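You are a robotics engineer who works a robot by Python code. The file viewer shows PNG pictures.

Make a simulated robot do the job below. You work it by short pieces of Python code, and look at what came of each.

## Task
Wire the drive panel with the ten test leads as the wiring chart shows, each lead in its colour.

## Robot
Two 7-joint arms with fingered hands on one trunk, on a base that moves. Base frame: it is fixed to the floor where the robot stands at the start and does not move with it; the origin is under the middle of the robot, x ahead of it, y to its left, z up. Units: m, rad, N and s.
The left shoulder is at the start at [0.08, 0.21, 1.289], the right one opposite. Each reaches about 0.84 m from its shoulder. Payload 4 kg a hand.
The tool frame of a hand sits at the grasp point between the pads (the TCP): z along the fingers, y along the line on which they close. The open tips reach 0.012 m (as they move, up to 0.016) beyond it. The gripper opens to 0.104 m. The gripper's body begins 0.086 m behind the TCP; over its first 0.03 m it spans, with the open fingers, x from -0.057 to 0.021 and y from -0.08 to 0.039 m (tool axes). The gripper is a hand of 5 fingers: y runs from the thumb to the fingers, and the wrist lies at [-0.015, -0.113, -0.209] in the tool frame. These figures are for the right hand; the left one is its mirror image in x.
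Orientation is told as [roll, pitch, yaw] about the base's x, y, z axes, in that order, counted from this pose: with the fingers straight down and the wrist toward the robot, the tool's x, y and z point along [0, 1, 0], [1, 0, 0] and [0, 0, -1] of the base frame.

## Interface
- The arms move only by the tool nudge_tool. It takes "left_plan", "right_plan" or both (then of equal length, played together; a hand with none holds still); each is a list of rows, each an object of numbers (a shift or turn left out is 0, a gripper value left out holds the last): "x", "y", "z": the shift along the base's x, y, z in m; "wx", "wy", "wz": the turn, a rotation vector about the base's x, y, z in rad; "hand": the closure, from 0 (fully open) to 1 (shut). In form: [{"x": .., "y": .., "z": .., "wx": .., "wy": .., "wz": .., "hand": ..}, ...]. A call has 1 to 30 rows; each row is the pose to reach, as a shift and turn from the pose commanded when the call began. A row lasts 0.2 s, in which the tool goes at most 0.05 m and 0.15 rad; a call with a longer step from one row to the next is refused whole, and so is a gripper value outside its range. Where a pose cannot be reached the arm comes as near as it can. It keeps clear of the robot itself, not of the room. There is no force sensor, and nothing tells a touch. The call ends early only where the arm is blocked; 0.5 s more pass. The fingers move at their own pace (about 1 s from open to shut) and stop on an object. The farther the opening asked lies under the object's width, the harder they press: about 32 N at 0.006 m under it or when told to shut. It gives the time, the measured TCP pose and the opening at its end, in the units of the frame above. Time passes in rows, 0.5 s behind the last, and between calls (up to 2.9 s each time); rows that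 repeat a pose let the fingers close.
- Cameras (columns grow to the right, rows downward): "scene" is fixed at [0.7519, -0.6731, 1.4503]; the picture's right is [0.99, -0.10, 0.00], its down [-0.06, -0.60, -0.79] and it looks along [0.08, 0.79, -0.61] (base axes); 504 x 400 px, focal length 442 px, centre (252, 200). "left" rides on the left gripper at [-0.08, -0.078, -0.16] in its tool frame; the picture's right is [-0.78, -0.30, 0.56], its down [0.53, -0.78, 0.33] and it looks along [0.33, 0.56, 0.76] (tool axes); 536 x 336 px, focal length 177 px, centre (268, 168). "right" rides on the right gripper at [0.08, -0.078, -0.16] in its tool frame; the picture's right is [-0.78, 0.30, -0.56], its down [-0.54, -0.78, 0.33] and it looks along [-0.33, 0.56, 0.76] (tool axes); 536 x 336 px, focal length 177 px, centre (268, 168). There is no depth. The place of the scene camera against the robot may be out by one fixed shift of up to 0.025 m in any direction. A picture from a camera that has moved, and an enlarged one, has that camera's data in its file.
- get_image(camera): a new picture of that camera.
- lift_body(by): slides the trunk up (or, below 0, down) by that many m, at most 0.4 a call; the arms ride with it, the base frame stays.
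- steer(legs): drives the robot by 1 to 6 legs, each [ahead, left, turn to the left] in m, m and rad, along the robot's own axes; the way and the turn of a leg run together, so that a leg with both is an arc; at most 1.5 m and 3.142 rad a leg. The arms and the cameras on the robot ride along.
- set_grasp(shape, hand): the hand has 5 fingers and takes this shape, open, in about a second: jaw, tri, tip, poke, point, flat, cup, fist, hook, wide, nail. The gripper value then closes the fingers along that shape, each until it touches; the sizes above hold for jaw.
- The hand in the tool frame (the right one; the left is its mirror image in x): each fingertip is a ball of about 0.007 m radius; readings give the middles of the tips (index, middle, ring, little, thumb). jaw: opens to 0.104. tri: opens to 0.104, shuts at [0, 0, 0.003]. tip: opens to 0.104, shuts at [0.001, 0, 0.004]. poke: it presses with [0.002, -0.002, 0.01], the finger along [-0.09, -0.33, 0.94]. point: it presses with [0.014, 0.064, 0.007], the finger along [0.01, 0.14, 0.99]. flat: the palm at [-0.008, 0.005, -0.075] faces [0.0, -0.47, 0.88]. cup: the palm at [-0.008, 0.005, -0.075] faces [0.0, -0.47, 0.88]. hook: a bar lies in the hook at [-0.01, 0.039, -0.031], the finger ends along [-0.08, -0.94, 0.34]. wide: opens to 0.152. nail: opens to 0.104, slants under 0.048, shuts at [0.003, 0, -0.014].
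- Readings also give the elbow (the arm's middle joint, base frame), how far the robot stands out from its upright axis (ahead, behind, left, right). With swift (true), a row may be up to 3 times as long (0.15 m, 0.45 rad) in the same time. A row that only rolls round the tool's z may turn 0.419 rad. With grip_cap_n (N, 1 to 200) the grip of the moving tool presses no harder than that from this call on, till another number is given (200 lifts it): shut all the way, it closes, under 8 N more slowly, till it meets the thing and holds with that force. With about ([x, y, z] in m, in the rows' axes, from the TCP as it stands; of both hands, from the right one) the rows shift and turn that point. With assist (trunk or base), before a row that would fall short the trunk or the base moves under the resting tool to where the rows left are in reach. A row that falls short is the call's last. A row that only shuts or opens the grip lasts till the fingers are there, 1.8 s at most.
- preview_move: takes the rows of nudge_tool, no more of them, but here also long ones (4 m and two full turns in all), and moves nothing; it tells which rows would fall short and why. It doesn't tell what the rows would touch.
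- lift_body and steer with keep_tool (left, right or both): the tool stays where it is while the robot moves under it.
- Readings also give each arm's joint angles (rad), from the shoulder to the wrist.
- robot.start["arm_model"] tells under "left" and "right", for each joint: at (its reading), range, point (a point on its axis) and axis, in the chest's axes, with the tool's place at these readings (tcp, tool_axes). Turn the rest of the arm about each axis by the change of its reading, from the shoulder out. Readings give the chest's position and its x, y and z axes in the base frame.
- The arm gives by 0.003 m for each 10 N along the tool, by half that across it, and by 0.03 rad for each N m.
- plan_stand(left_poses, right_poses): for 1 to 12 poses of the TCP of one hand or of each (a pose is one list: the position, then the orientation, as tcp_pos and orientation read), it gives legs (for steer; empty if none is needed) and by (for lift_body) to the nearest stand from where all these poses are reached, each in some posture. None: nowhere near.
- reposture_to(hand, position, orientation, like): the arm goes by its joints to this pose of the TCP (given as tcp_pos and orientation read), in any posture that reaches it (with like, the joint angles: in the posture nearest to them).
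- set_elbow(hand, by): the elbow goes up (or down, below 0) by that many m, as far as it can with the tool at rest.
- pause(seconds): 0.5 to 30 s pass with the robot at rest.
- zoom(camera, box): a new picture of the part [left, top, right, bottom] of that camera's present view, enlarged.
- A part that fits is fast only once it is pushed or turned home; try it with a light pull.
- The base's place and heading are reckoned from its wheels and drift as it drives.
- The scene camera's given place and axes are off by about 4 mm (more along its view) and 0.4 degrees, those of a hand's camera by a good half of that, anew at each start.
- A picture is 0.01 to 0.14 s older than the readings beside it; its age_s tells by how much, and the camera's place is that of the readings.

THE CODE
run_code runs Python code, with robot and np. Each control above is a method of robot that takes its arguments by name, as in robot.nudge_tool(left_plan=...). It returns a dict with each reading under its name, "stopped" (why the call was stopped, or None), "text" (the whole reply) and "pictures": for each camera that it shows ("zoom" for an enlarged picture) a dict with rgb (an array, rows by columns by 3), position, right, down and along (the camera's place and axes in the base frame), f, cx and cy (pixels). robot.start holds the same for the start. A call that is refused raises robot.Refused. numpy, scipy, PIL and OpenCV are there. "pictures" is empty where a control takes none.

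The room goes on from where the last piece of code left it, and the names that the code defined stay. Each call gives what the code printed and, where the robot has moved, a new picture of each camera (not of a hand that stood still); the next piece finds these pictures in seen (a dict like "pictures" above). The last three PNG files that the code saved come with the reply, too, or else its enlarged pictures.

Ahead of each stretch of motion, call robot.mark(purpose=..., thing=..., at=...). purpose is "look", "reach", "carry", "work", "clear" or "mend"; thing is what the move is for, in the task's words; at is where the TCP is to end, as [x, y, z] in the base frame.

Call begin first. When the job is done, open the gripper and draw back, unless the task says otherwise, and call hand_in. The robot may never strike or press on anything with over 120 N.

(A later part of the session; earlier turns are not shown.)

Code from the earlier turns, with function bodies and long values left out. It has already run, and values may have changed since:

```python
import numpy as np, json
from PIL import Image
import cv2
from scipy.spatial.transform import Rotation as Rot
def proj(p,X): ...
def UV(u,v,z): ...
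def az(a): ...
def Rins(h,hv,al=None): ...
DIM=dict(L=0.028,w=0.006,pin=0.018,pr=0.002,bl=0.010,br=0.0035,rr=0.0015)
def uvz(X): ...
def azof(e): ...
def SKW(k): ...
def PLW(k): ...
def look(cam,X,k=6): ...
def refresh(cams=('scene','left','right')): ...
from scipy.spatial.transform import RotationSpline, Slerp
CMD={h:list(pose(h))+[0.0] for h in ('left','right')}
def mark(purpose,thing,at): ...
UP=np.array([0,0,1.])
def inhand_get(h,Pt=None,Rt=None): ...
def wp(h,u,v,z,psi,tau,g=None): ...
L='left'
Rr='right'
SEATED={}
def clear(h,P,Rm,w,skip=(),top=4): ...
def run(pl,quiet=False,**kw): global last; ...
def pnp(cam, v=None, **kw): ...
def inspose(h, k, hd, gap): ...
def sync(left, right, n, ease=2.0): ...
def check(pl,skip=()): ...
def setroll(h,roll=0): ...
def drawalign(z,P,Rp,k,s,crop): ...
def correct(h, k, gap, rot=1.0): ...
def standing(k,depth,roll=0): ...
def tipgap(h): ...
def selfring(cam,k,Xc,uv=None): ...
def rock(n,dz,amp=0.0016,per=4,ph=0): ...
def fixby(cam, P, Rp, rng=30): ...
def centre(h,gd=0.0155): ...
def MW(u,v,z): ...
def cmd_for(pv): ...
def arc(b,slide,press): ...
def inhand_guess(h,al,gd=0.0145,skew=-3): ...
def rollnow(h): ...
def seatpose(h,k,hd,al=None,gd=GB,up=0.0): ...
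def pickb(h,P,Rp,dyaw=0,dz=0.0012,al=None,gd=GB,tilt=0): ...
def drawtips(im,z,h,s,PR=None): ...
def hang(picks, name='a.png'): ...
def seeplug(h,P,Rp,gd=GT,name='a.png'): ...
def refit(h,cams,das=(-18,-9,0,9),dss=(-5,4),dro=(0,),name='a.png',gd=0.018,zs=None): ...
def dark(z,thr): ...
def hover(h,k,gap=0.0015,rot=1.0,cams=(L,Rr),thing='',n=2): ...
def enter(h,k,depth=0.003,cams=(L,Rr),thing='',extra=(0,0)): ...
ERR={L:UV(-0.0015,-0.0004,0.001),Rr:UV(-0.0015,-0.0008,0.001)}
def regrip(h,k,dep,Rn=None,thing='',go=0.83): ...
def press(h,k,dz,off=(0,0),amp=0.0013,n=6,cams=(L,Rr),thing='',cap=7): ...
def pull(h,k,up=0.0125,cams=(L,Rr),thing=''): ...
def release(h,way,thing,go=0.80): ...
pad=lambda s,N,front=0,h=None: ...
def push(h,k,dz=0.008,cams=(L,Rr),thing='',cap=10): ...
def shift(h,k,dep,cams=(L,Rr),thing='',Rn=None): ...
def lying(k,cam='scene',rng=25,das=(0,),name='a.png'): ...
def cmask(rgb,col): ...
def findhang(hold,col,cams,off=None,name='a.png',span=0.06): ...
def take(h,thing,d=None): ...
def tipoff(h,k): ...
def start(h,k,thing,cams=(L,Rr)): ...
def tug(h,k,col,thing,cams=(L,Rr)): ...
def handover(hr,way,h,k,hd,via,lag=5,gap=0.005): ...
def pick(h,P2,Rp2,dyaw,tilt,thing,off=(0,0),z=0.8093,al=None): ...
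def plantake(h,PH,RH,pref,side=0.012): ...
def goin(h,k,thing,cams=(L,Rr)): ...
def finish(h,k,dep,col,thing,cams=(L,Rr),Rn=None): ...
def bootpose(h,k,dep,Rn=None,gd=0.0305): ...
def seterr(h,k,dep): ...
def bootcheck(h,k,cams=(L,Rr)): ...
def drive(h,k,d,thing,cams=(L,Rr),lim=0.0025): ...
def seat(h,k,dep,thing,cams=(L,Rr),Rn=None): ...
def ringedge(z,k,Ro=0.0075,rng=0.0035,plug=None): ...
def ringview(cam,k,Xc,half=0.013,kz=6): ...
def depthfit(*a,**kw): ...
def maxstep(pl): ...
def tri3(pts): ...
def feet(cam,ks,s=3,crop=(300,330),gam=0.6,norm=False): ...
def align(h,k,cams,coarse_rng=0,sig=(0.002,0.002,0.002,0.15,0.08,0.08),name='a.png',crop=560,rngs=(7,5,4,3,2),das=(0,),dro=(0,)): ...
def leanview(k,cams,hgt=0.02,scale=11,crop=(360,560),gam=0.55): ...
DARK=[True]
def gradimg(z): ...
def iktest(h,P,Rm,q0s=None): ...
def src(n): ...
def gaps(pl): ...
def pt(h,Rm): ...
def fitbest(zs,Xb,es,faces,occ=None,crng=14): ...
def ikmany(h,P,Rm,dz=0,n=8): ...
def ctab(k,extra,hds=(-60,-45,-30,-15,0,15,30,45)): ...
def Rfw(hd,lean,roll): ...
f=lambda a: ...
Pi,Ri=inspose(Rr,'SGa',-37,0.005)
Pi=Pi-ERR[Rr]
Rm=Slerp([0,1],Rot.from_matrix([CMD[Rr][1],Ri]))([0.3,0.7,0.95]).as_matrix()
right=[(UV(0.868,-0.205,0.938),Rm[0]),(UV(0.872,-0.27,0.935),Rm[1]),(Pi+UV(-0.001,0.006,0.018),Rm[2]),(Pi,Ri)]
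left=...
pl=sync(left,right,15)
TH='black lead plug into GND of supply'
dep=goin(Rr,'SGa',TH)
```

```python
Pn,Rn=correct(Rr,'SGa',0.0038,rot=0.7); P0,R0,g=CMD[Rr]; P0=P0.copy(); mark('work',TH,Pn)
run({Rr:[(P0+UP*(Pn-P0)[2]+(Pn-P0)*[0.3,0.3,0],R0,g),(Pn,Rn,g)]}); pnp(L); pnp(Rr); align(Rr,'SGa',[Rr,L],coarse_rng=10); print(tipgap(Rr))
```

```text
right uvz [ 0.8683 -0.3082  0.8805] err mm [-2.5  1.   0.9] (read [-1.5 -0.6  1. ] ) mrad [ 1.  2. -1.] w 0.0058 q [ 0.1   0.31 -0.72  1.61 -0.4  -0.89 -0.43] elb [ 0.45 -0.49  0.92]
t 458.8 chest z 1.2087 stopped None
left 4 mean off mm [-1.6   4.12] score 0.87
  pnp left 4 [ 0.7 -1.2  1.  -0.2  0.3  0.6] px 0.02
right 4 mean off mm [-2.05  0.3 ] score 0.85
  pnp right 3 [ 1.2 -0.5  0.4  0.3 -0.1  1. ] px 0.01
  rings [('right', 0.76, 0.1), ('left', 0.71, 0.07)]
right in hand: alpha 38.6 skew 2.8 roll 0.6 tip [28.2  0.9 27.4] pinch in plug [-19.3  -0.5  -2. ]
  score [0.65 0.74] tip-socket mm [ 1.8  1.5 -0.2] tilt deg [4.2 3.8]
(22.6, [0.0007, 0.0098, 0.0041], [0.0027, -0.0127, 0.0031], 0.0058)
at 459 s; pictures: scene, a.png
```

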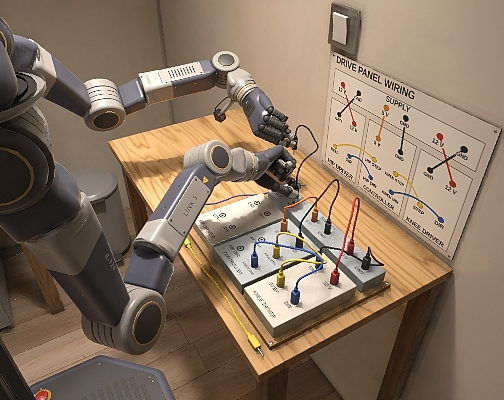

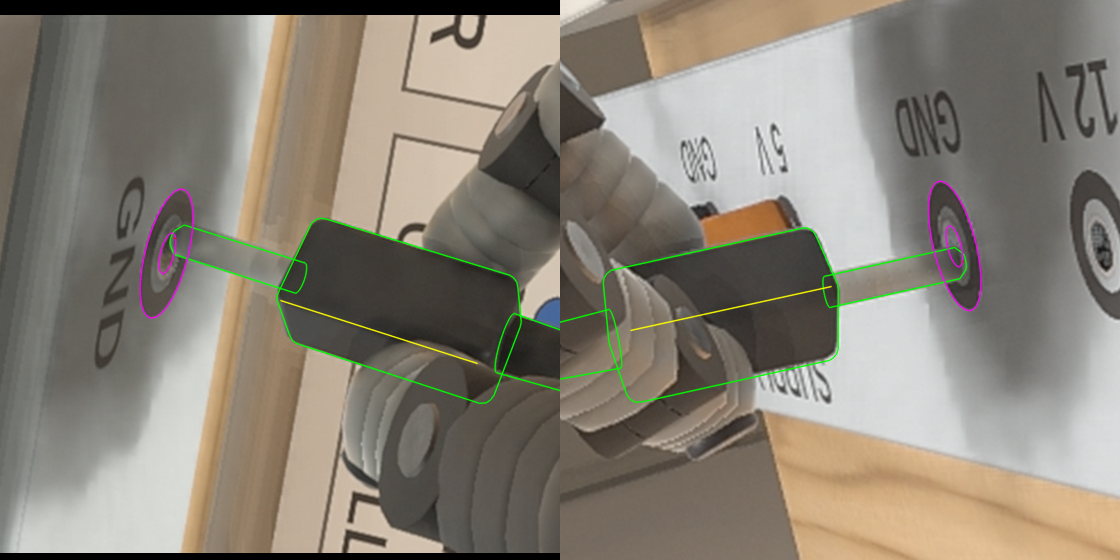

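```python
Pn,Rn=correct(Rr,'SGa',0.0025,rot=0.75); P0,R0,g=CMD[Rr]; P0=P0.copy(); mark('work',TH,Pn)
run({Rr:[(P0+UP*0.0035,R0,g),(Pn+UP*0.001,Rn,g),(Pn,Rn,g)]}); pnp(L); pnp(Rr); align(Rr,'SGa',[Rr,L],coarse_rng=10); print(tipgap(Rr))
```

```text
right uvz [ 0.8685 -0.3091  0.8841] err mm [-2.6 -0.4  1.6] (read [-2.1 -1.3  0.3] ) mrad [-0.  2.  1.] w 0.0073 q [ 0.07  0.37 -0.73  1.59 -0.35 -1.   -0.47] elb [ 0.46 -0.48  0.92]
t 459.8 chest z 1.2087 stopped None
left 5 mean off mm [-1.72  4.06] score 0.87
  pnp left 4 [ 0.5 -0.8  1.1 -0.   0.3  1.3] px 0.02
right 4 mean off mm [ 0.42 -0.02] score 0.87
  pnp right 3 [ 0.5  0.3 -0.5  0.3  0.3 -1.1] px 0.01
  rings [('right', 0.75, 0.09), ('left', 0.78, 0.17)]
right in hand: alpha 36.5 skew 1.0 roll 3.5 tip [29.4 -0.5 26. ] pinch in plug [-19.3  -0.2  -1.6]
  score [0.59 0.74] tip-socket mm [-2.8 -0.4  2.4] tilt deg [-1.8  0.7]
(22.6, [0.0007, 0.0098, 0.0041], [0.0027, -0.0127, 0.0031], 0.0073)
at 460 s; pictures: scene, right, a.png
```

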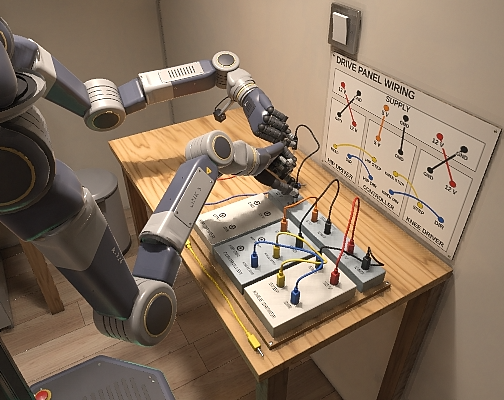

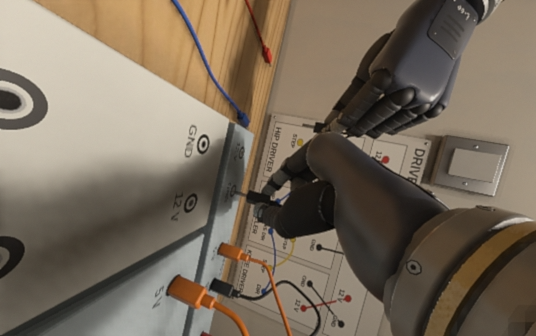

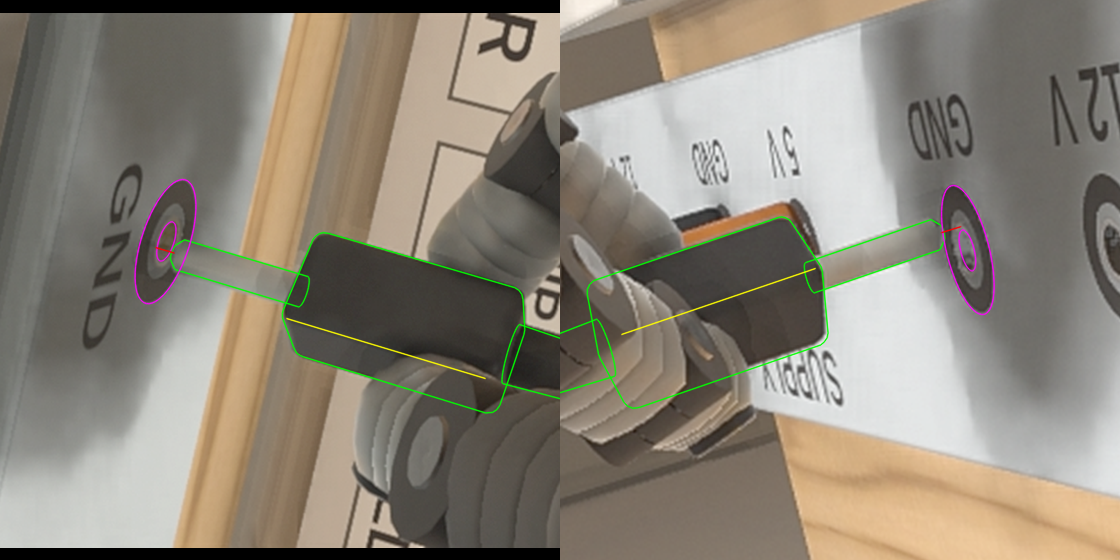

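```python
hover(Rr,'SGa',gap=0.0013,rot=0.5,thing=TH); t=tipoff(Rr,'SGa'); dep=None
if np.hypot(t[0],t[1])<0.8 and t[2]<3: dep=start(Rr,'SGa',TH)
print(dep)
```

```text
left 5 mean off mm [-1.78  4.08] score 0.87
  pnp left 5 [ 0.8 -1.1  1.  -0.2  0.1  0.4] px 0.03
right 4 mean off mm [-1.02  0.77] score 0.87
  pnp right 3 [ 0.4 -0.9  0.3 -0.6 -0.6  0.7] px 0.01
right uvz [ 0.8708 -0.3089  0.8824] err mm [-2.5 -0.8  1.1] (read [-2.6 -0.9 -0.2] ) mrad [ 3.  0. -0.] w 0.0072 q [ 0.07  0.36 -0.73  1.58 -0.38 -0.98 -0.46] elb [ 0.46 -0.49  0.92]
t 460.6 chest z 1.2087 stopped None
  rings [('right', 0.8, 0.1), ('left', 0.84, 0.11)]
right in hand: alpha 36.9 skew -3.3 roll 5.5 tip [28.4 -3.  26.2] pinch in plug [-19.8  -0.3  -1.2]
  score [0.63 0.76] tip-socket mm [-1.2 -2.9  1.9] tilt deg [-2.9 -3.2]
None
at 461 s; pictures: scene, a.png
```

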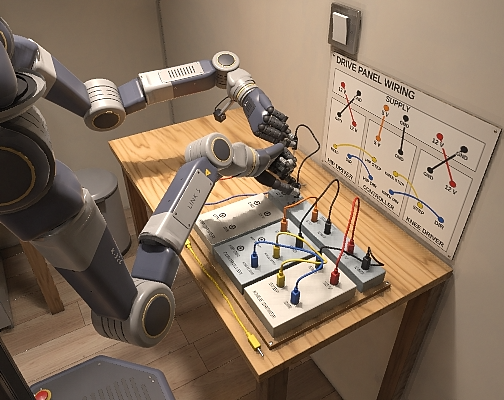

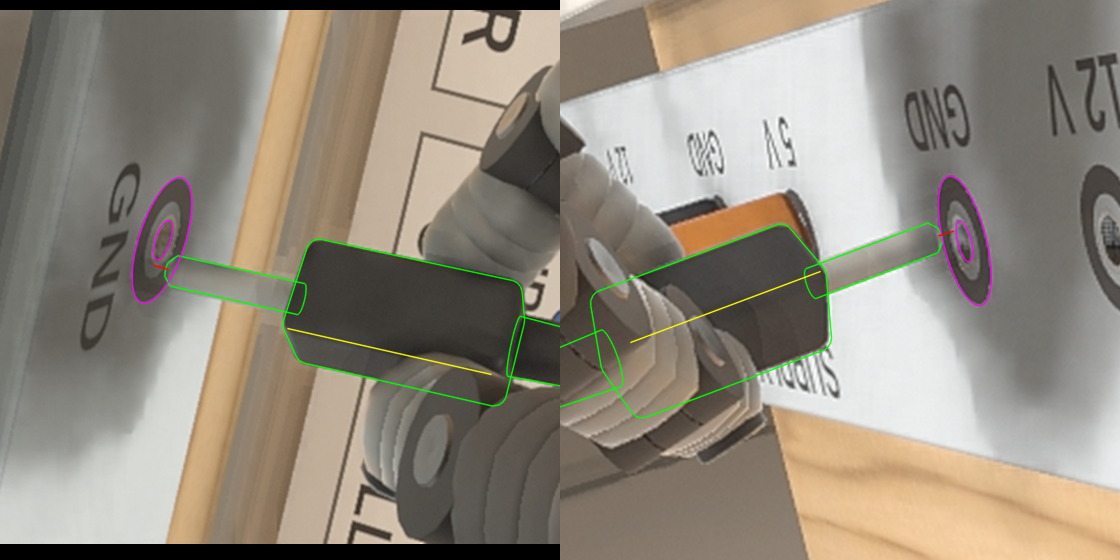

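```python
r=robot.pause(seconds=1.0); last=r; refresh(); pnp(L); pnp(Rr); align(Rr,'SGa',[Rr,L],coarse_rng=10); print(tipgap(Rr))
```

```text
left 5 mean off mm [-1.68  4.  ] score 0.88
  pnp left 5 [ 0.6 -1.2  0.9 -0.5 -0.   1. ] px 0.02
right 4 mean off mm [-0.98  0.77] score 0.87
  pnp right 3 [ 0.5 -0.9  0.3  0.  -0.4  0.6] px 0.01
  rings [('right', 0.79, 0.1), ('left', 0.83, 0.06)]
right in hand: alpha 36.8 skew -3.7 roll 5.7 tip [28.3 -3.3 26.2] pinch in plug [-19.8  -0.3  -1.3]
  score [0.64 0.79] tip-socket mm [-1.2 -3.   2. ] tilt deg [-3.2 -3.5]
(22.3, [0.0007, 0.0098, 0.0041], [-0.0003, -0.0125, 0.0031], 0.0072)
at 462 s; pictures: scene, a.png
```

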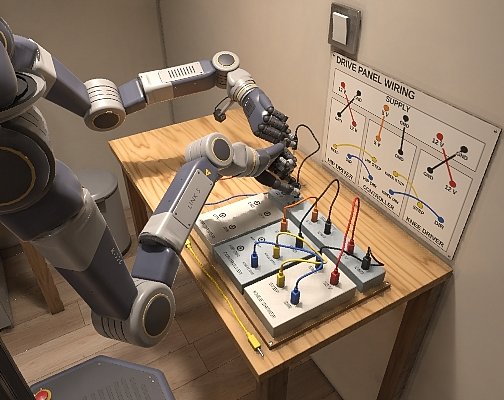

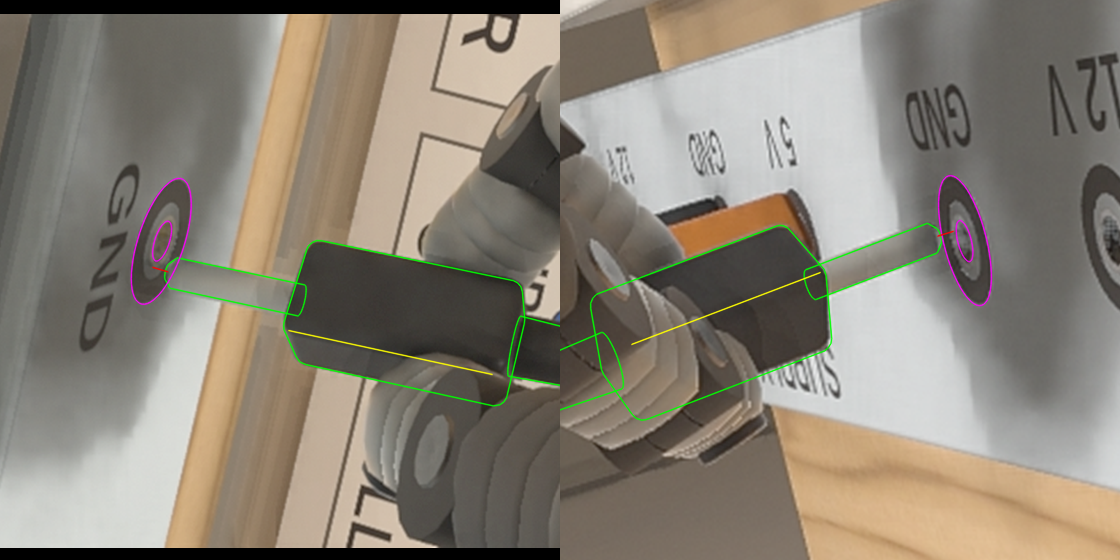

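```python
hover(Rr,'SGa',gap=0.0013,rot=1.0,thing=TH); t=tipoff(Rr,'SGa'); dep=None
if np.hypot(t[0],t[1])<1.0 and t[2]<3: dep=start(Rr,'SGa',TH)
print(dep)
```

```text
left 4 mean off mm [-1.62  4.2 ] score 0.85
  pnp left 2 [ 0.4 -0.2  1.4 -0.5  0.1  1. ] px 0.02
right 4 mean off mm [0.32 0.2 ] score 0.85
  pnp right 2 [ 0.5  0.  -0.3  0.6  0.1 -0.2] px 0.01
right uvz [ 0.8704 -0.3082  0.8828] err mm [-1.9 -0.8  2.1] (read [-1.5 -0.9  0.9] ) mrad [-2.  2.  0.] w 0.0073 q [ 0.09  0.31 -0.72  1.6  -0.42 -0.88 -0.41] elb [ 0.45 -0.49  0.92]
t 462.4 chest z 1.2087 stopped None
  rings [('right', 0.75, 0.09), ('left', 0.71, 0.36)]
right in hand: alpha 37.4 skew -2.9 roll 5.4 tip [28.7 -2.7 26.4] pinch in plug [-19.9  -0.4  -1.4]
  score [0.57 0.75] tip-socket mm [0.7 0.3 1.8] tilt deg [0.8 0. ]
left 6 mean off mm [-1.57  4.1 ] score 0.84
  pnp left 3 [ 0.5 -0.6  1.2 -0.1 -0.1  1.1] px 0.02
right 4 mean off mm [ 0.25 -0.2 ] score 0.84
  pnp right 2 [ 0.8  0.5 -0.4 -0.  -0.2  0.2] px 0.01
right uvz [ 0.8702 -0.3084  0.877 ] err mm [-1.4 -0.7  1.6] (read [ 0.2 -1.   1.2] ) mrad [-2.  0. -0.] w 0.0073 q [ 0.09  0.3  -0.72  1.59 -0.43 -0.86 -0.41] elb [ 0.44 -0.49  0.92]
t 463.3 chest z 1.2088 stopped None
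  rings [('right', 0.76, 0.09), ('left', 0.81, 0.22)]
right in hand: alpha 37.8 skew -3.3 roll 5.5 tip [28.3 -3.  26.1] pinch in plug [-19.3  -0.3  -1.1]
  score [0.63 0.65] tip-socket mm [ 0.2 -0.2 -3.4] tilt deg [ 0.9 -0.6]
right uvz [ 0.869  -0.3068  0.8703] err mm [-3.1  1.2  2.9] (read [-1.8 -2.1  2.5] ) mrad [-3. -1.  2.] w 0.0078 q [ 0.1   0.29 -0.72  1.57 -0.44 -0.84 -0.4 ] elb [ 0.44 -0.49  0.92]
t 464.7 chest z 1.209 stopped None
left 5 mean off mm [-1.7   4.08] score 0.82
  pnp left 3 [ 0.5 -0.8  1.2  0.2 -0.1  1.3] px 0.02
right 4 mean off mm [-1.37  1.  ] score 0.8
  pnp right 2 [ 1.7 -0.9 -0.2  0.2 -0.1  0.4] px 0.01
  rings [('right', 0.66, 0.17), ('left', 0.78, 0.14)]
right in hand: alpha 37.6 skew -3.8 roll 4.7 tip [27.5 -3.1 25.6] pinch in plug [-18.7  -0.6  -0.6]
  score [0.54 0.51] tip-socket mm [ 0.4 -0.3 -9.4] tilt deg [ 0.5 -0.9]
(22.4, [0.0007, 0.0098, 0.0041], [-0.0005, -0.0126, 0.0035], 0.0078)
0.009365788936563302
at 465 s; pictures: scene, right, a.png
```

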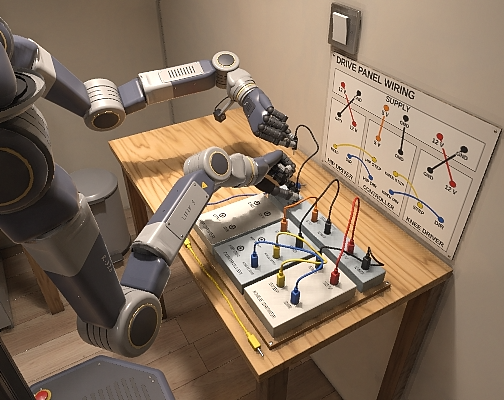

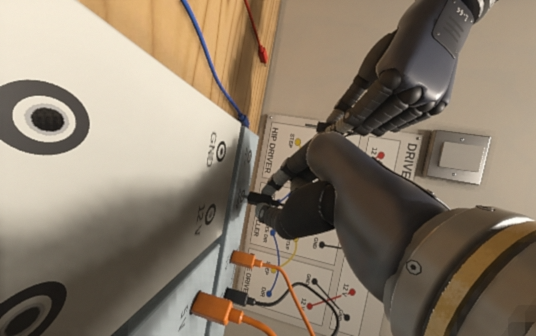

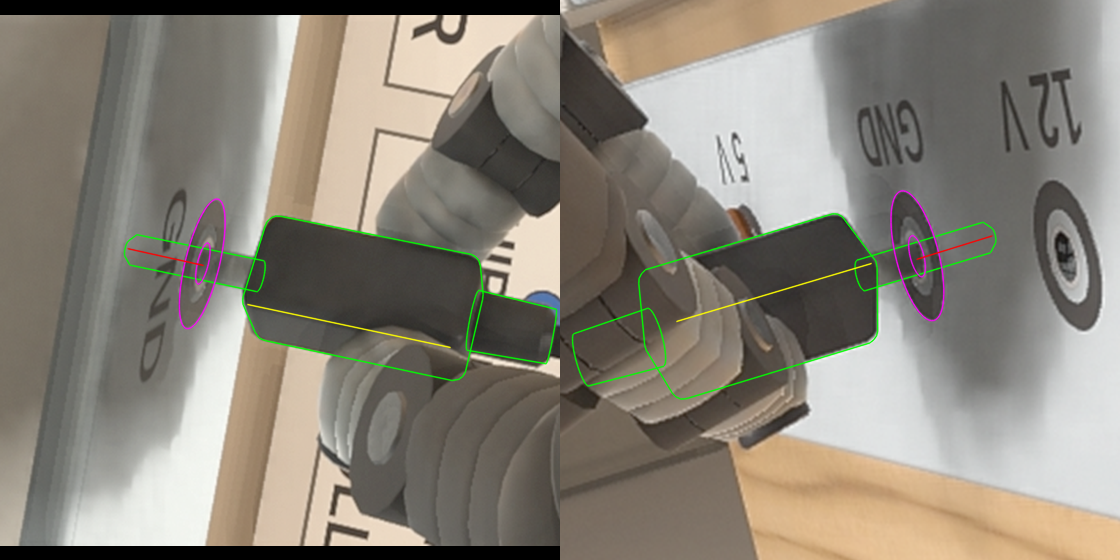

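```python
ERR[Rr]=UV(-0.0018,-0.0010,0)
d=finish(Rr,'SGa',dep,'black',TH,Rn=Rins(Rr,az(-37),np.radians(38)))
Image.fromarray(np.hstack([feet(Rr,['SGa'],norm=True),feet(L,['SGa'],norm=True)])).save('b.png')
```

```text
ERR [-2.2 -0.   1. ]
right uvz [ 0.8722 -0.3079  0.8824] err mm [-2.1  0.3  0.9] (read [-0.9  0.7  1.5] ) mrad [-1.  4. -2.] w 0.0024 q [ 0.08  0.36 -0.72  1.59 -0.36 -0.97 -0.46] elb [ 0.46 -0.49  0.92]
t 468.6 chest z 1.209 stopped None
left 6 mean off mm [-1.55  4.12] score 0.85
  pnp left 4 [ 0.6 -0.9  1.  -0.4  0.4  1.2] px 0.02
right 4 mean off mm [-2.43 -0.03] score 0.86
  pnp right 3 [ 0.4 -0.4  1.  -0.5 -0.3  1.8] px 0.02
(18.4, [0.0019, 0.0067, 0.0037], [0.0009, -0.0116, 0.0022], 0.0024)
  depth mm 9.6 lateral [-0.  -0.1] tilt [-0.5  0.1] face az 57 score 0.84
right in hand: alpha 37.8 skew -0.1 roll 3.8 tip [39.  -2.  32.8] pinch in plug [-31.7  -0.5  -0.6]
  boot grip: gap 18.4 fore/aft mm 0.1 up mm -1.1
right uvz [ 0.8708 -0.306   0.8747] err mm [-2.7  2.9 10.9] (read [-1.1  1.9 10.3] ) mrad [ 10. -14.   3.] w 0.0019 q [ 0.08  0.34 -0.72  1.56 -0.39 -0.91 -0.43] elb [ 0.45 -0.49  0.92]
t 470.3 chest z 1.2092 stopped None
left 5 mean off mm [0.64 1.08] score 0.89
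  pnp left 5 [-0.8 -0.6 -0.  -0.7  0.8  1. ] px 0.02
right 3 mean off mm [-2.07  0.47] score 0.86
  pnp right 2 [ 1.9 -0.5  0.   0.1 -0.1  0.4] px 0.01
  depth mm 17.1 lateral [-0.1  0.2] tilt [-0.7 -1.1] face az 57 score 0.53
right in hand: alpha 37.4 skew -2.1 roll 3.5 tip [38.1 -3.9 32. ] pinch in plug [-31.9   0.6   0.9]
(17.8, [0.0007, 0.0072, 0.0047], [-0.002, -0.0102, 0.0021], 0.0019)
right uvz [ 0.8718 -0.3067  0.8776] err mm [-1.7  2.2  0.4] (read [ 0.2 -0.6  0. ] ) mrad [-1.  2.  1.] w 0.0 q [ 0.08  0.35 -0.72  1.58 -0.36 -0.95 -0.45] elb [ 0.46 -0.49  0.92]
t 471.6 chest z 1.2086 stopped None
left 5 mean off mm [-0.5   3.16] score 0.91
  pnp left 5 [-0.  -0.7  0.6 -0.7  0.4  0.9] px 0.01
right 3 mean off mm [-2.17  1.37] score 0.89
  pnp right 3 [ 1.3 -1.7  0.5 -0.2  0.3 -0.6] px 0.01
  depth mm 17.5 lateral [-0.  -0.2] tilt [0.3 1.1] face az 56 score 0.53
right in hand: alpha 37.7 skew 1.1 roll 3.1 tip [41.1 -1.5 34.4] pinch in plug [-33.7  -1.    1.3]
(17.1, [0.0007, 0.0051, 0.0054], [0.0006, -0.012, 0.0044], 0.0)
HELD
at 472 s; pictures: scene, right, a.png, b.png
```

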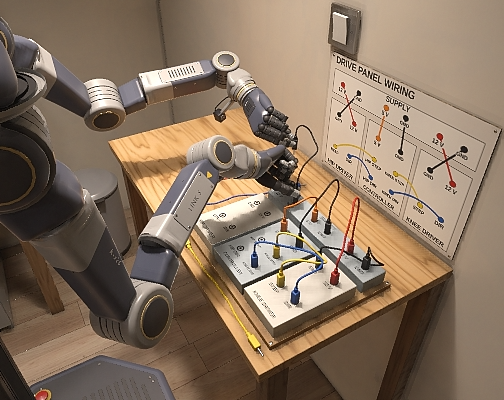

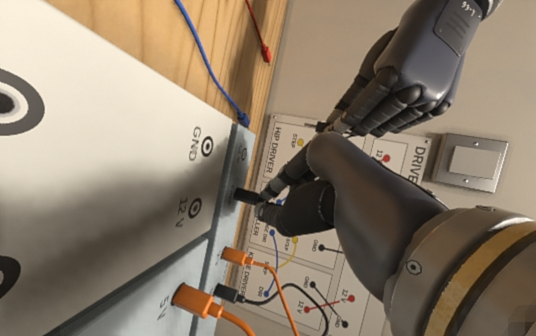

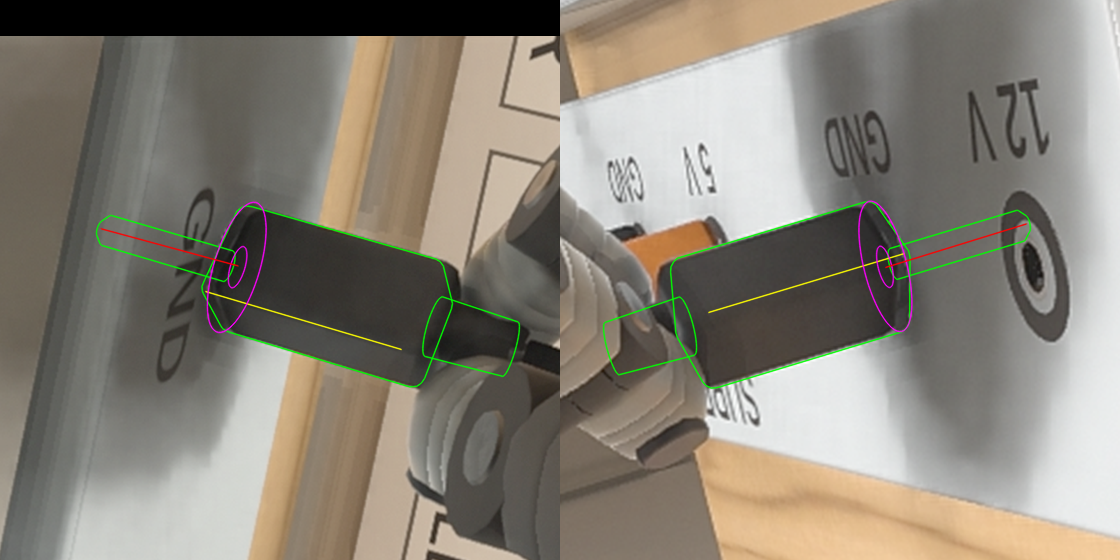

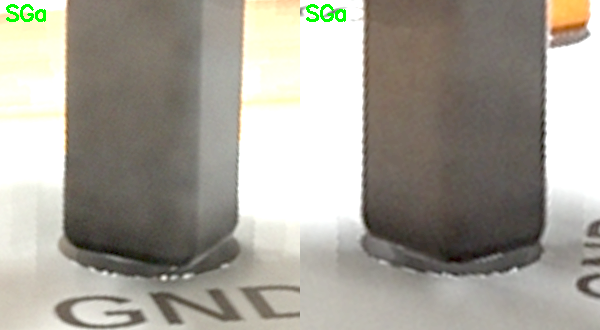

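```python
refit(L,[L,Rr],das=(-7,0,7),dss=(-4,4))
ERR[L]=UV(-0.0015,0.0003,0.001)
for hd in (-45,-30,-15):
    Pi,Ri=inspose(L,'HG',hd,-0.009); print(hd,pt(L,Ri),clear(L,Pi,Ri,0.012,top=3),np.round(iktest(L,Pi,Ri)[1:],3))
pl,Pi=handover(Rr,[wp(Rr,0.80,-0.30,0.945,65,53,0.76),wp(Rr,0.70,-0.365,0.97,100,53,0.76)],L,'HG',-35,[UV(0.075,0.045,0.04),UV(0.015,0.01,0.018)],lag=7)
print(gaps(pl)); check(pl,skip=('SGa',))
```

```text
scores [0.8, 0.8, 0.58, 0.5, 0.46, 0.34]
left in hand: alpha 26.3 skew -0.4 roll -5.6 tip [-29.1  -0.   23.9] pinch in plug [-18.3   0.7   5.8]
-45 (-135, 64) [(17.2, 'blocks', 'thumb tip'), (18.4, 'blocks', 'index tip'), (22.3, 'blocks', 'index mid')] [0.    0.358]
-30 (-120, 64) [(17.2, 'blocks', 'thumb tip'), (18.4, 'blocks', 'index tip'), (22.3, 'blocks', 'index mid')] [0.   0.55]
-15 (-105, 64) [(17.2, 'blocks', 'thumb tip'), (18.4, 'blocks', 'index tip'), (22.3, 'blocks', 'index mid')] [0.    0.777]
[0.038 0.038 0.036 0.04  0.058 0.086 0.116 0.141 0.152 0.159 0.146 0.128
 0.11  0.096 0.085 0.082]
right min margin 0.3 max err 0.0 max dq 0.28
left min margin 0.35 max err 0.0 max dq 0.15
hand gap 0.036
right tightest ((24.2, 'blocks', 'thumb tip'), 0)
left tightest ((30.1, 'blocks', 'thumb tip'), 15)
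tcp dist [0.13  0.126 0.147 0.199 0.231 0.223 0.186 0.165]
right max step 0.038 0.134
left max step 0.022 0.032
['every row is in reach']
at 472 s; pictures: scene, a.png
```

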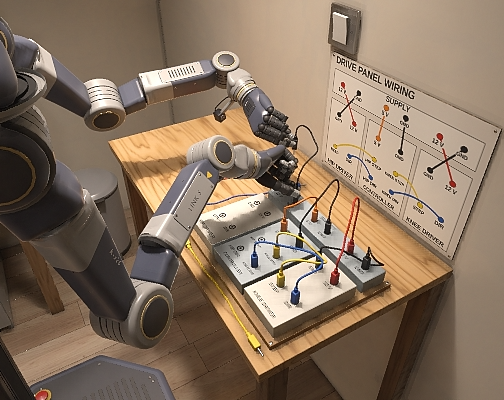

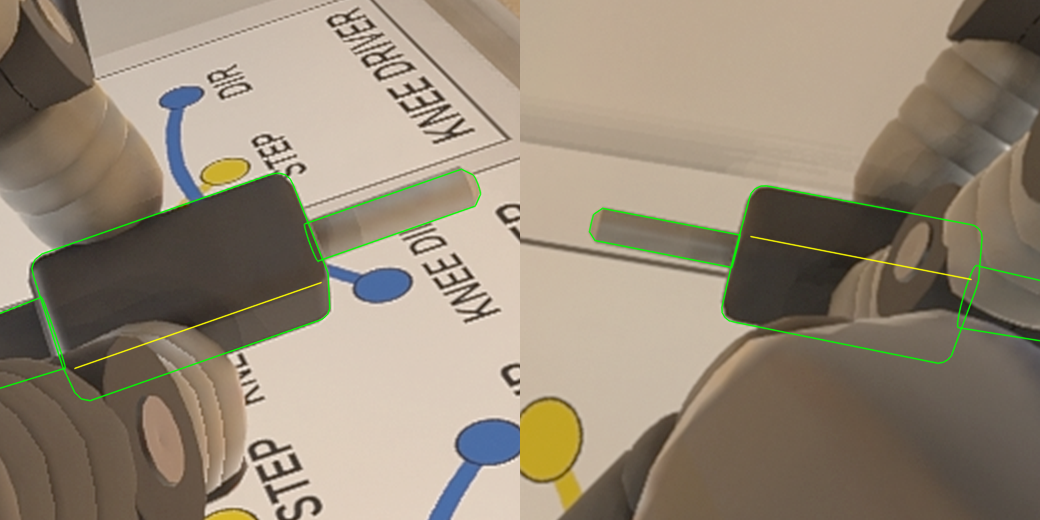

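```python
TH='black lead plug into GND of hip driver'
mark('carry',TH,Pi); run(pl); pnp(L); pnp(Rr); align(L,'HG',[L,Rr],coarse_rng=25,das=(-7,0,7)); print(tipgap(L))
```

```text
right uvz [ 0.6964 -0.3655  0.9686] err mm [-3.6 -0.5 -1.4] (read [-0.1 -0.5 -1.1] ) mrad [-3. -0.  6.] w 0.0219 q [ 0.59 -0.04 -0.39  2.26  0.9  -1.58 -1.96] elb [ 0.34 -0.46  0.91]
left uvz [ 0.7918 -0.2626  0.884 ] err mm [-1.9  0.   1.2] (read [ 0.3 -1.1  0.4] ) mrad [ 1.  0. -3.] w 0.0074 q [ 0.59  0.31 -0.82  1.54  1.32 -1.18 -2.49] elb [0.43 0.01 0.92]
t 476.4 chest z 1.2099 stopped None
left 1 mean off mm [-1.4  2.2] score 0.93
  pnp left 1 [ 0.1 -0.1  0.6 -0.   0.1  0. ] px 0.0
right 7 mean off mm [-2.41 -2.17] score 0.93
  pnp right 6 [ 1.2  0.5  1.1  0.1 -1.2 -1.2] px 0.01
  rings [('left', 0.78, 0.51), ('right', 0.79, 0.0)]
left in hand: alpha 29.8 skew -1.2 roll -3.8 tip [-27.9   0.1  26.4] pinch in plug [-18.8  -0.1   6.4]
  score [0.68 0.8 ] tip-socket mm [ 1.9 -2.1  5.8] tilt deg [ 3.4 -1.3]
(21.7, [-0.0013, 0.0111, 0.0038], [0.0, -0.0105, 0.003], 0.0074)
at 476 s; pictures: scene, right, left, a.png
```

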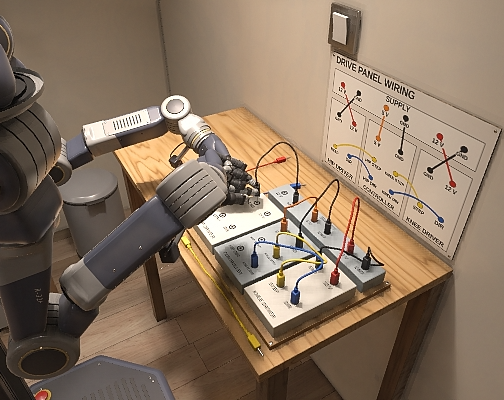

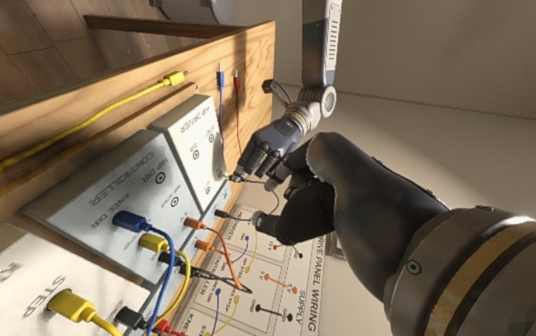

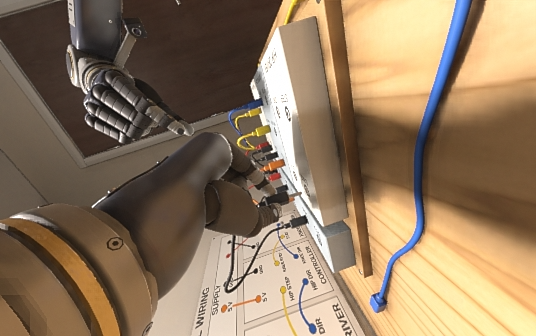

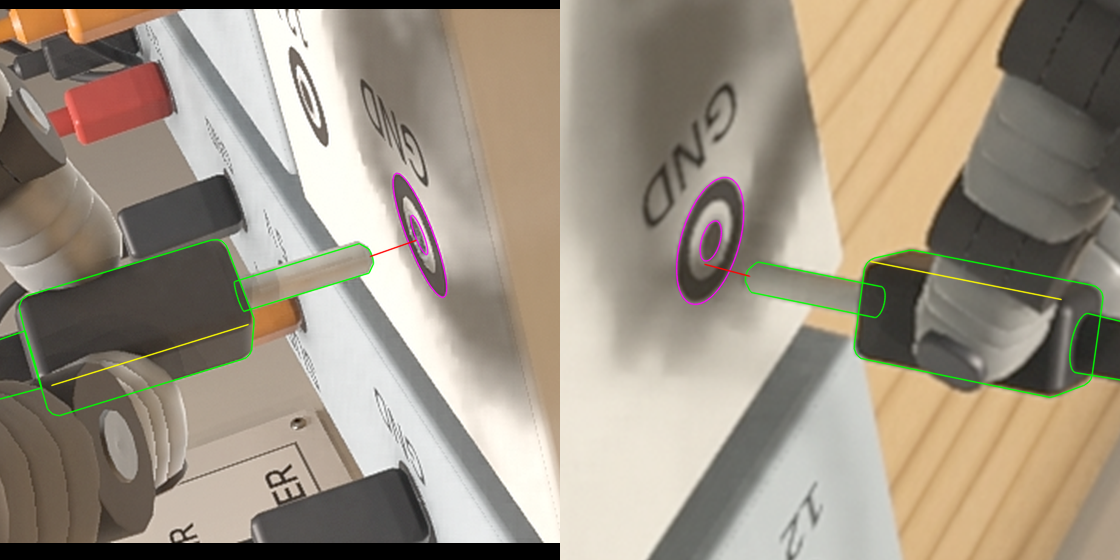

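```python
def near(h,k,thing,gap=0.0014,rot=1.0,tol=1.0):
    hover(h,k,gap=gap,rot=rot,thing=thing); t=tipoff(h,k); e=inhand_get(h)[1][:,0]
    if np.hypot(t[0],t[1])<tol and 0.3<t[2]<3.2 and np.hypot(e[0],e[1])<0.045: return start(h,k,thing)
    print('NOT YET OVER THE HOLE')
dep=near(L,'HG',TH); print(dep)
```

```text
left 2 mean off mm [ 3.45 -2.15] score 0.88
  pnp left 2 [-0.8 -0.6 -1.  -0.1  0.1 -0. ] px 0.0
right 7 mean off mm [-2.56 -2.37] score 0.93
  pnp right 6 [ 1.2  0.6  1.2  0.  -1.2 -1.6] px 0.01
left uvz [ 0.7921 -0.2619  0.8805] err mm [-1.9 -0.6  1.5] (read [ 0.6 -0.7  0.9] ) mrad [ 2.  2. -2.] w 0.0074 q [ 0.61  0.35 -0.86  1.53  1.32 -1.19 -2.4 ] elb [0.44 0.01 0.92]
t 477.3 chest z 1.208 stopped None
  rings [('left', 0.81, 0.0), ('right', 0.81, 0.06)]
left in hand: alpha 29.9 skew -1.4 roll -4.3 tip [-28.   -0.8  25.7] pinch in plug [-18.5   0.7   5.6]
  score [0.73 0.69] tip-socket mm [-0.2  0.8  1.4] tilt deg [0.1 0.2]
left 1 mean off mm [ 2.8 -1. ] score 0.92
  pnp left 1 [-1.8 -0.7 -0.5 -0.   0.1  0. ] px 0.01
right 7 mean off mm [-2.49 -2.34] score 0.93
  pnp right 6 [ 1.1  0.5  1.3 -0.4 -1.  -1.3] px 0.02
left uvz [ 0.7923 -0.2616  0.8757] err mm [-1.9  0.5  1.6] (read [ 1.3 -1.7  0. ] ) mrad [ 2.  0. -1.] w 0.0074 q [ 0.6   0.34 -0.86  1.51  1.32 -1.18 -2.42] elb [0.44 0.01 0.92]
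t 478.2 chest z 1.208 stopped None
  rings [('left', 0.78, 0.35), ('right', 0.77, 0.06)]
left in hand: alpha 29.8 skew -1.6 roll -3.7 tip [-27.7  -0.3  26. ] pinch in plug [-18.4   0.    6.2]
  score [0.63 0.61] tip-socket mm [ 0.1  0.3 -3.3] tilt deg [0.2 0.4]
left uvz [ 0.7926 -0.2623  0.8691] err mm [-1.7 -0.4  3. ] (read [ 0.9 -0.3  2.6] ) mrad [-0. -1. -4.] w 0.0081 q [ 0.6   0.34 -0.86  1.5   1.32 -1.18 -2.44] elb [0.44 0.02 0.92]
t 479.7 chest z 1.208 stopped None
  pnp left 0 [0. 0. 0. 0. 0. 0.] px None
right 6 mean off mm [-2.48 -2.18] score 0.96
  pnp right 6 [ 1.2  0.5  1.1  0.1 -1.  -1.2] px 0.01
  rings [('left', 0.74, 0.77), ('right', 0.73, 0.0)]
left in hand: alpha 32.0 skew -2.9 roll -2.6 tip [-26.6  -0.5  25.3] pinch in plug [-18.   -0.8   4.6]
  score [0.54 0.52] tip-socket mm [ 0.5 -0.2 -8.5] tilt deg [2.8 0.1]
(21.8, [-0.0013, 0.0111, 0.0038], [0.0015, -0.0105, 0.0026], 0.0081)
0.008523951175704033
at 480 s; pictures: scene, left, a.png
```

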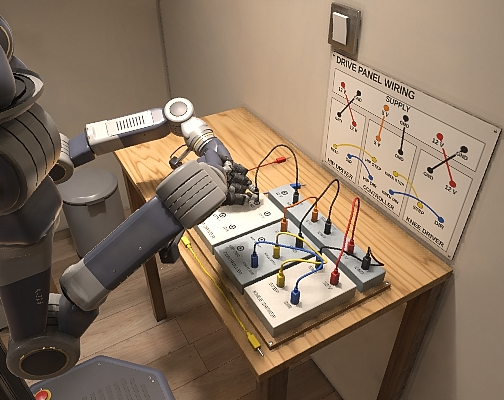

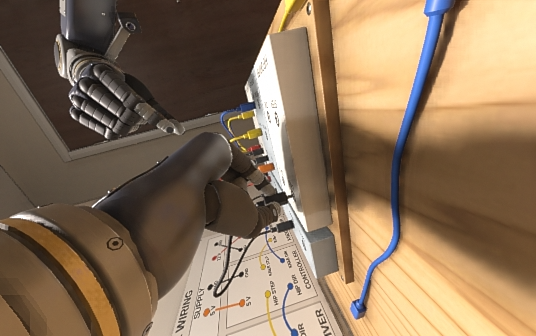

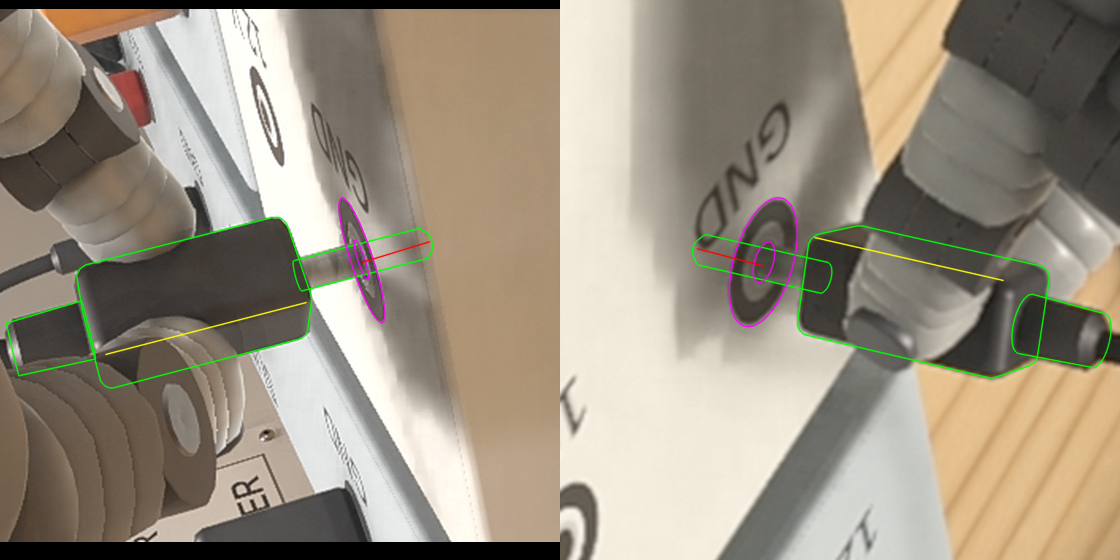

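```python
ERR[L]=UV(-0.0013,-0.001,0)
d=finish(L,'HG',dep,'black',TH,Rn=Rins(L,az(-35),np.radians(38)))
Image.fromarray(np.hstack([feet(Rr,['HG','SGa'],norm=True),feet(L,['HG','SGa'],norm=True)])).save('b.png')
```

```text
ERR [-1.7  0.   2. ]
left uvz [ 0.797  -0.2667  0.8824] err mm [-0.8  1.   1.1] (read [ 0.3 -1.   1.3] ) mrad [-1. -2.  0.] w 0.0 q [ 0.53  0.46 -0.87  1.52  1.25 -1.22 -2.18] elb [0.47 0.03 0.93]
t 482.8 chest z 1.208 stopped None
left 5 mean off mm [-2.5   4.26] score 0.91
  pnp left 4 [ 0.  -2.1  1.2 -0.  -0.4  1.1] px 0.03
right 7 mean off mm [-3.04 -1.83] score 0.93
  pnp right 6 [ 1.8 -0.   1.3 -0.5 -0.4 -1. ] px 0.01
(16.0, [-0.0012, 0.0068, 0.0046], [-0.0007, -0.0091, 0.0028], 0.0)
  depth mm 9.1 lateral [-0.6 -0. ] tilt [2.3 0.7] face az 56 score 0.34
left in hand: alpha 39.3 skew -2.0 roll 0.4 tip [-39.1  -3.   32.3] pinch in plug [-31.4  -0.2   2. ]
  boot grip: gap 16.0 fore/aft mm -1.8 up mm -0.9
left uvz [ 0.7976 -0.2668  0.8747] err mm [-2.1 -0.3 11.4] (read [-0.2 -0.5 11.7] ) mrad [ -9. -17.  -1.] w 0.0 q [ 0.53  0.45 -0.87  1.48  1.26 -1.2  -2.24] elb [0.47 0.03 0.93]
t 484.3 chest z 1.2096 stopped None
left 6 mean off mm [0.2  1.08] score 0.94
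  pnp left 6 [-0.1 -1.5 -0.   1.3 -0.7  0.8] px 0.01
right 6 mean off mm [-1.52 -2.57] score 0.96
  pnp right 6 [ 0.7  1.4  0.8  0.3 -0.2 -0.6] px 0.01
  depth mm 17.2 lateral [-0.  -0.1] tilt [0.8 0.4] face az 56 score 0.65
left in hand: alpha 37.3 skew -1.0 roll 0.9 tip [-39.   -2.2  31.1] pinch in plug [-31.7  -1.1   2.5]
(16.1, [-0.0006, 0.0075, 0.0055], [0.0021, -0.0081, 0.0027], 0.0)
left uvz [ 0.7976 -0.2657  0.8782] err mm [-2.1  0.8  1. ] (read [ 1.  -0.8 -0.5] ) mrad [-3. -2. -1.] w 0.0 q [ 0.52  0.46 -0.87  1.5   1.26 -1.21 -2.21] elb [0.47 0.03 0.94]
t 485.2 chest z 1.209 stopped None
left 6 mean off mm [ 0.35 -0.35] score 0.94
  pnp left 6 [ 1.1 -1.6 -0.7  0.4 -0.2 -0.1] px 0.01
right 6 mean off mm [-1.68 -0.22] score 0.96
  pnp right 6 [ 0.8 -0.9  0.7 -0.4 -1.2 -0.1] px 0.01
  depth mm 17.2 lateral [-0.1  0.2] tilt [ 0.6 -0.1] face az 56 score 0.68
left in hand: alpha 38.5 skew -0.4 roll 1.0 tip [-41.1  -1.1  32.9] pinch in plug [-33.1  -0.3   2.6]
(16.1, [-0.0015, 0.0074, 0.0051], [-0.0001, -0.0085, 0.0032], 0.0)
HELD
at 485 s; pictures: scene, left, a.png, b.png
```

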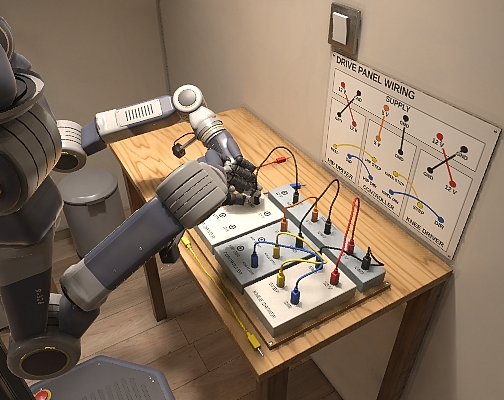

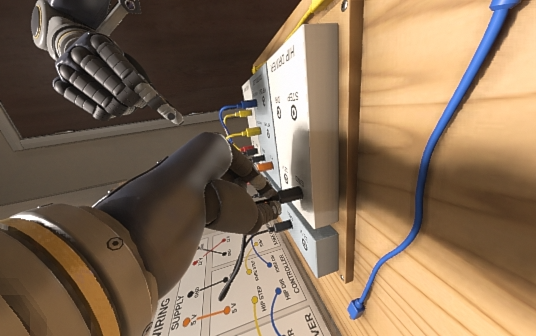

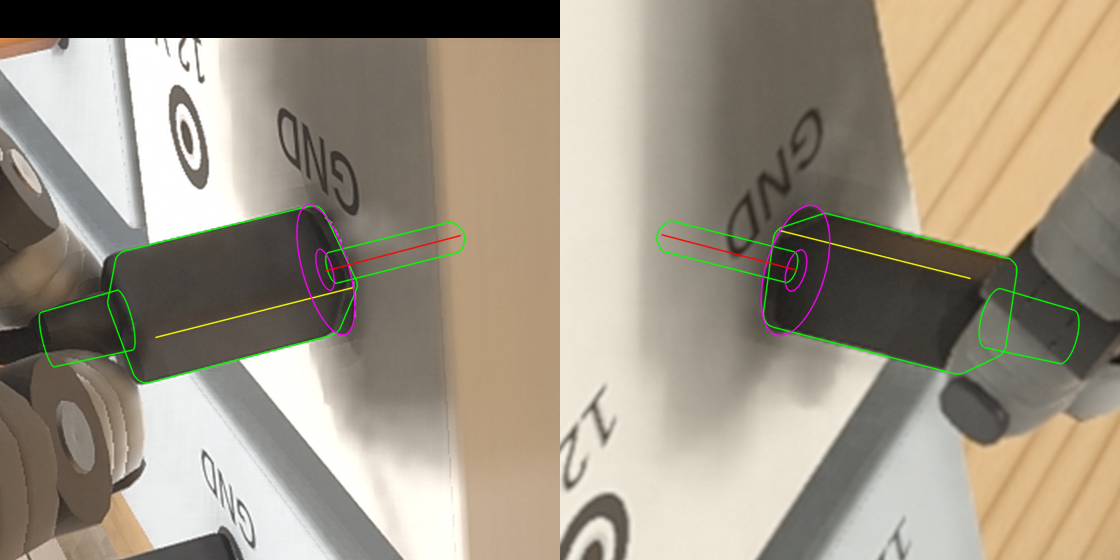

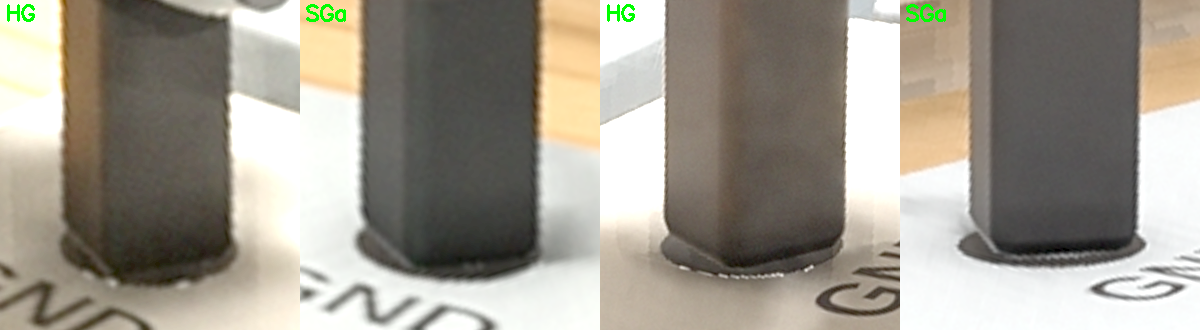

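```python
DARK[0]=False
def ctab2(k,extra,al,hds=(-60,-45,-30,-15,0,8,15,22,30),hs=(L,Rr)):
    add=[e for e in extra if e not in SEATED]
    for e in add: SEATED[e]='x'
    for h in hs:
        o=[]
        for hd in hds:
            Rn=Rins(h,az(hd),np.radians(al)); s=1 if h=='right' else -1
            P1=SKW(k)+UP*(DIM['pin']-0.0095+0.0185)-Rn@np.array([0.001*s,-0.002,0.0036])
            c=min(clear(h,P1,Rn,0.018,top=12,skip=(k,)),key=lambda a:a[0]+(99 if a[1]=='blocks' and 'tip' in a[2] else 0))
            o.append('%d:%.0f(%s,%s)'%(hd,c[0],c[1],c[2][:9]))
        print(' ',k,h[0],al,' '.join(o))
    for e in add: del SEATED[e]
for al in (26,37):
    ctab2('S12a',[],al,hds=(-60,-45,-30,-15)); ctab2('H12',['S12a'],al,hds=(0,8,15,22,30))
for k in ('r1n','r1f','b1n','b1f','y1l','y1r'):
    try: P,Rp=PLW(k); print(k,uvz(P),round(azof(Rp[:,0])))
    except Exception as e: print(k,'-',e)
```

```text
S12a l 26 -60:14(HG,index mid) -45:7(HG,index pro) -30:2(HG,index pro) -15:5(HG,index pro)
  S12a r 26 -60:16(HG,thenar) -45:4(HG,thenar) -30:1(HG,thenar) -15:5(blocks,camera)
  H12 l 26 0:8(HG,thumb tip) 8:11(HG,thumb tip) 15:13(HG,thumb tip) 22:11(C5,index mid) 30:7(C5,index mid)
  H12 r 26 0:3(HG,index mid) 8:7(HG,index tip) 15:9(HG,index tip) 22:5(blocks,camera) 30:5(blocks,camera)
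  S12a l 37 -60:16(HG,index mid) -45:13(HG,index pro) -30:14(HG,index pro) -15:9(SGa,index tip)
  S12a r 37 -60:19(HG,thenar) -45:12(HG,thenar) -30:13(HG,thenar) -15:13(SGa,thumb tip)
  H12 l 37 0:9(HG,thumb tip) 8:11(HG,thumb tip) 15:13(HG,thumb tip) 22:13(C5,index mid) 30:10(C5,index mid)
  H12 r 37 0:4(HG,index mid) 8:7(HG,index tip) 15:9(HG,index tip) 22:12(HG,index tip) 30:12(C5,thumb pro)
r1n [ 0.6762 -0.085   0.8057] 179
r1f [ 0.9863 -0.0994  0.8057] -3
b1n [ 0.6437 -0.1497  0.8057] 168
b1f [ 0.9456 -0.2208  0.8057] -14
y1l [ 0.6251 -0.255   0.8057] 91
y1r [ 0.6261 -0.5655  0.8057] -90
at 485 s; pictures: none, as the robot has not moved
```

```python
refresh(); X=UV(0.85,-0.28,0.91)
zs=[look('scene',X,4),look(Rr,X,2),look(L,X,2)]
def vlines(z,s):
    im=np.ascontiguousarray((255*(cv2.resize(z['rgb'],None,fx=s,fy=s,interpolation=cv2.INTER_CUBIC)/255.)**0.75).astype(np.uint8))
    for k,col in (('S12a',(255,0,0)),('H12',(255,0,255))):
        for hz in np.arange(0,0.14,0.01):
            q=proj(z,SKW(k)+UP*hz)*s; cv2.circle(im,(int(q[0]),int(q[1])),2,col,-1)
    return im
for i,z in enumerate(zs): Image.fromarray(vlines(z,2)).save('abc'[i]+'.png')
```

```text
at 485 s; pictures: a.png, b.png, c.png
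```

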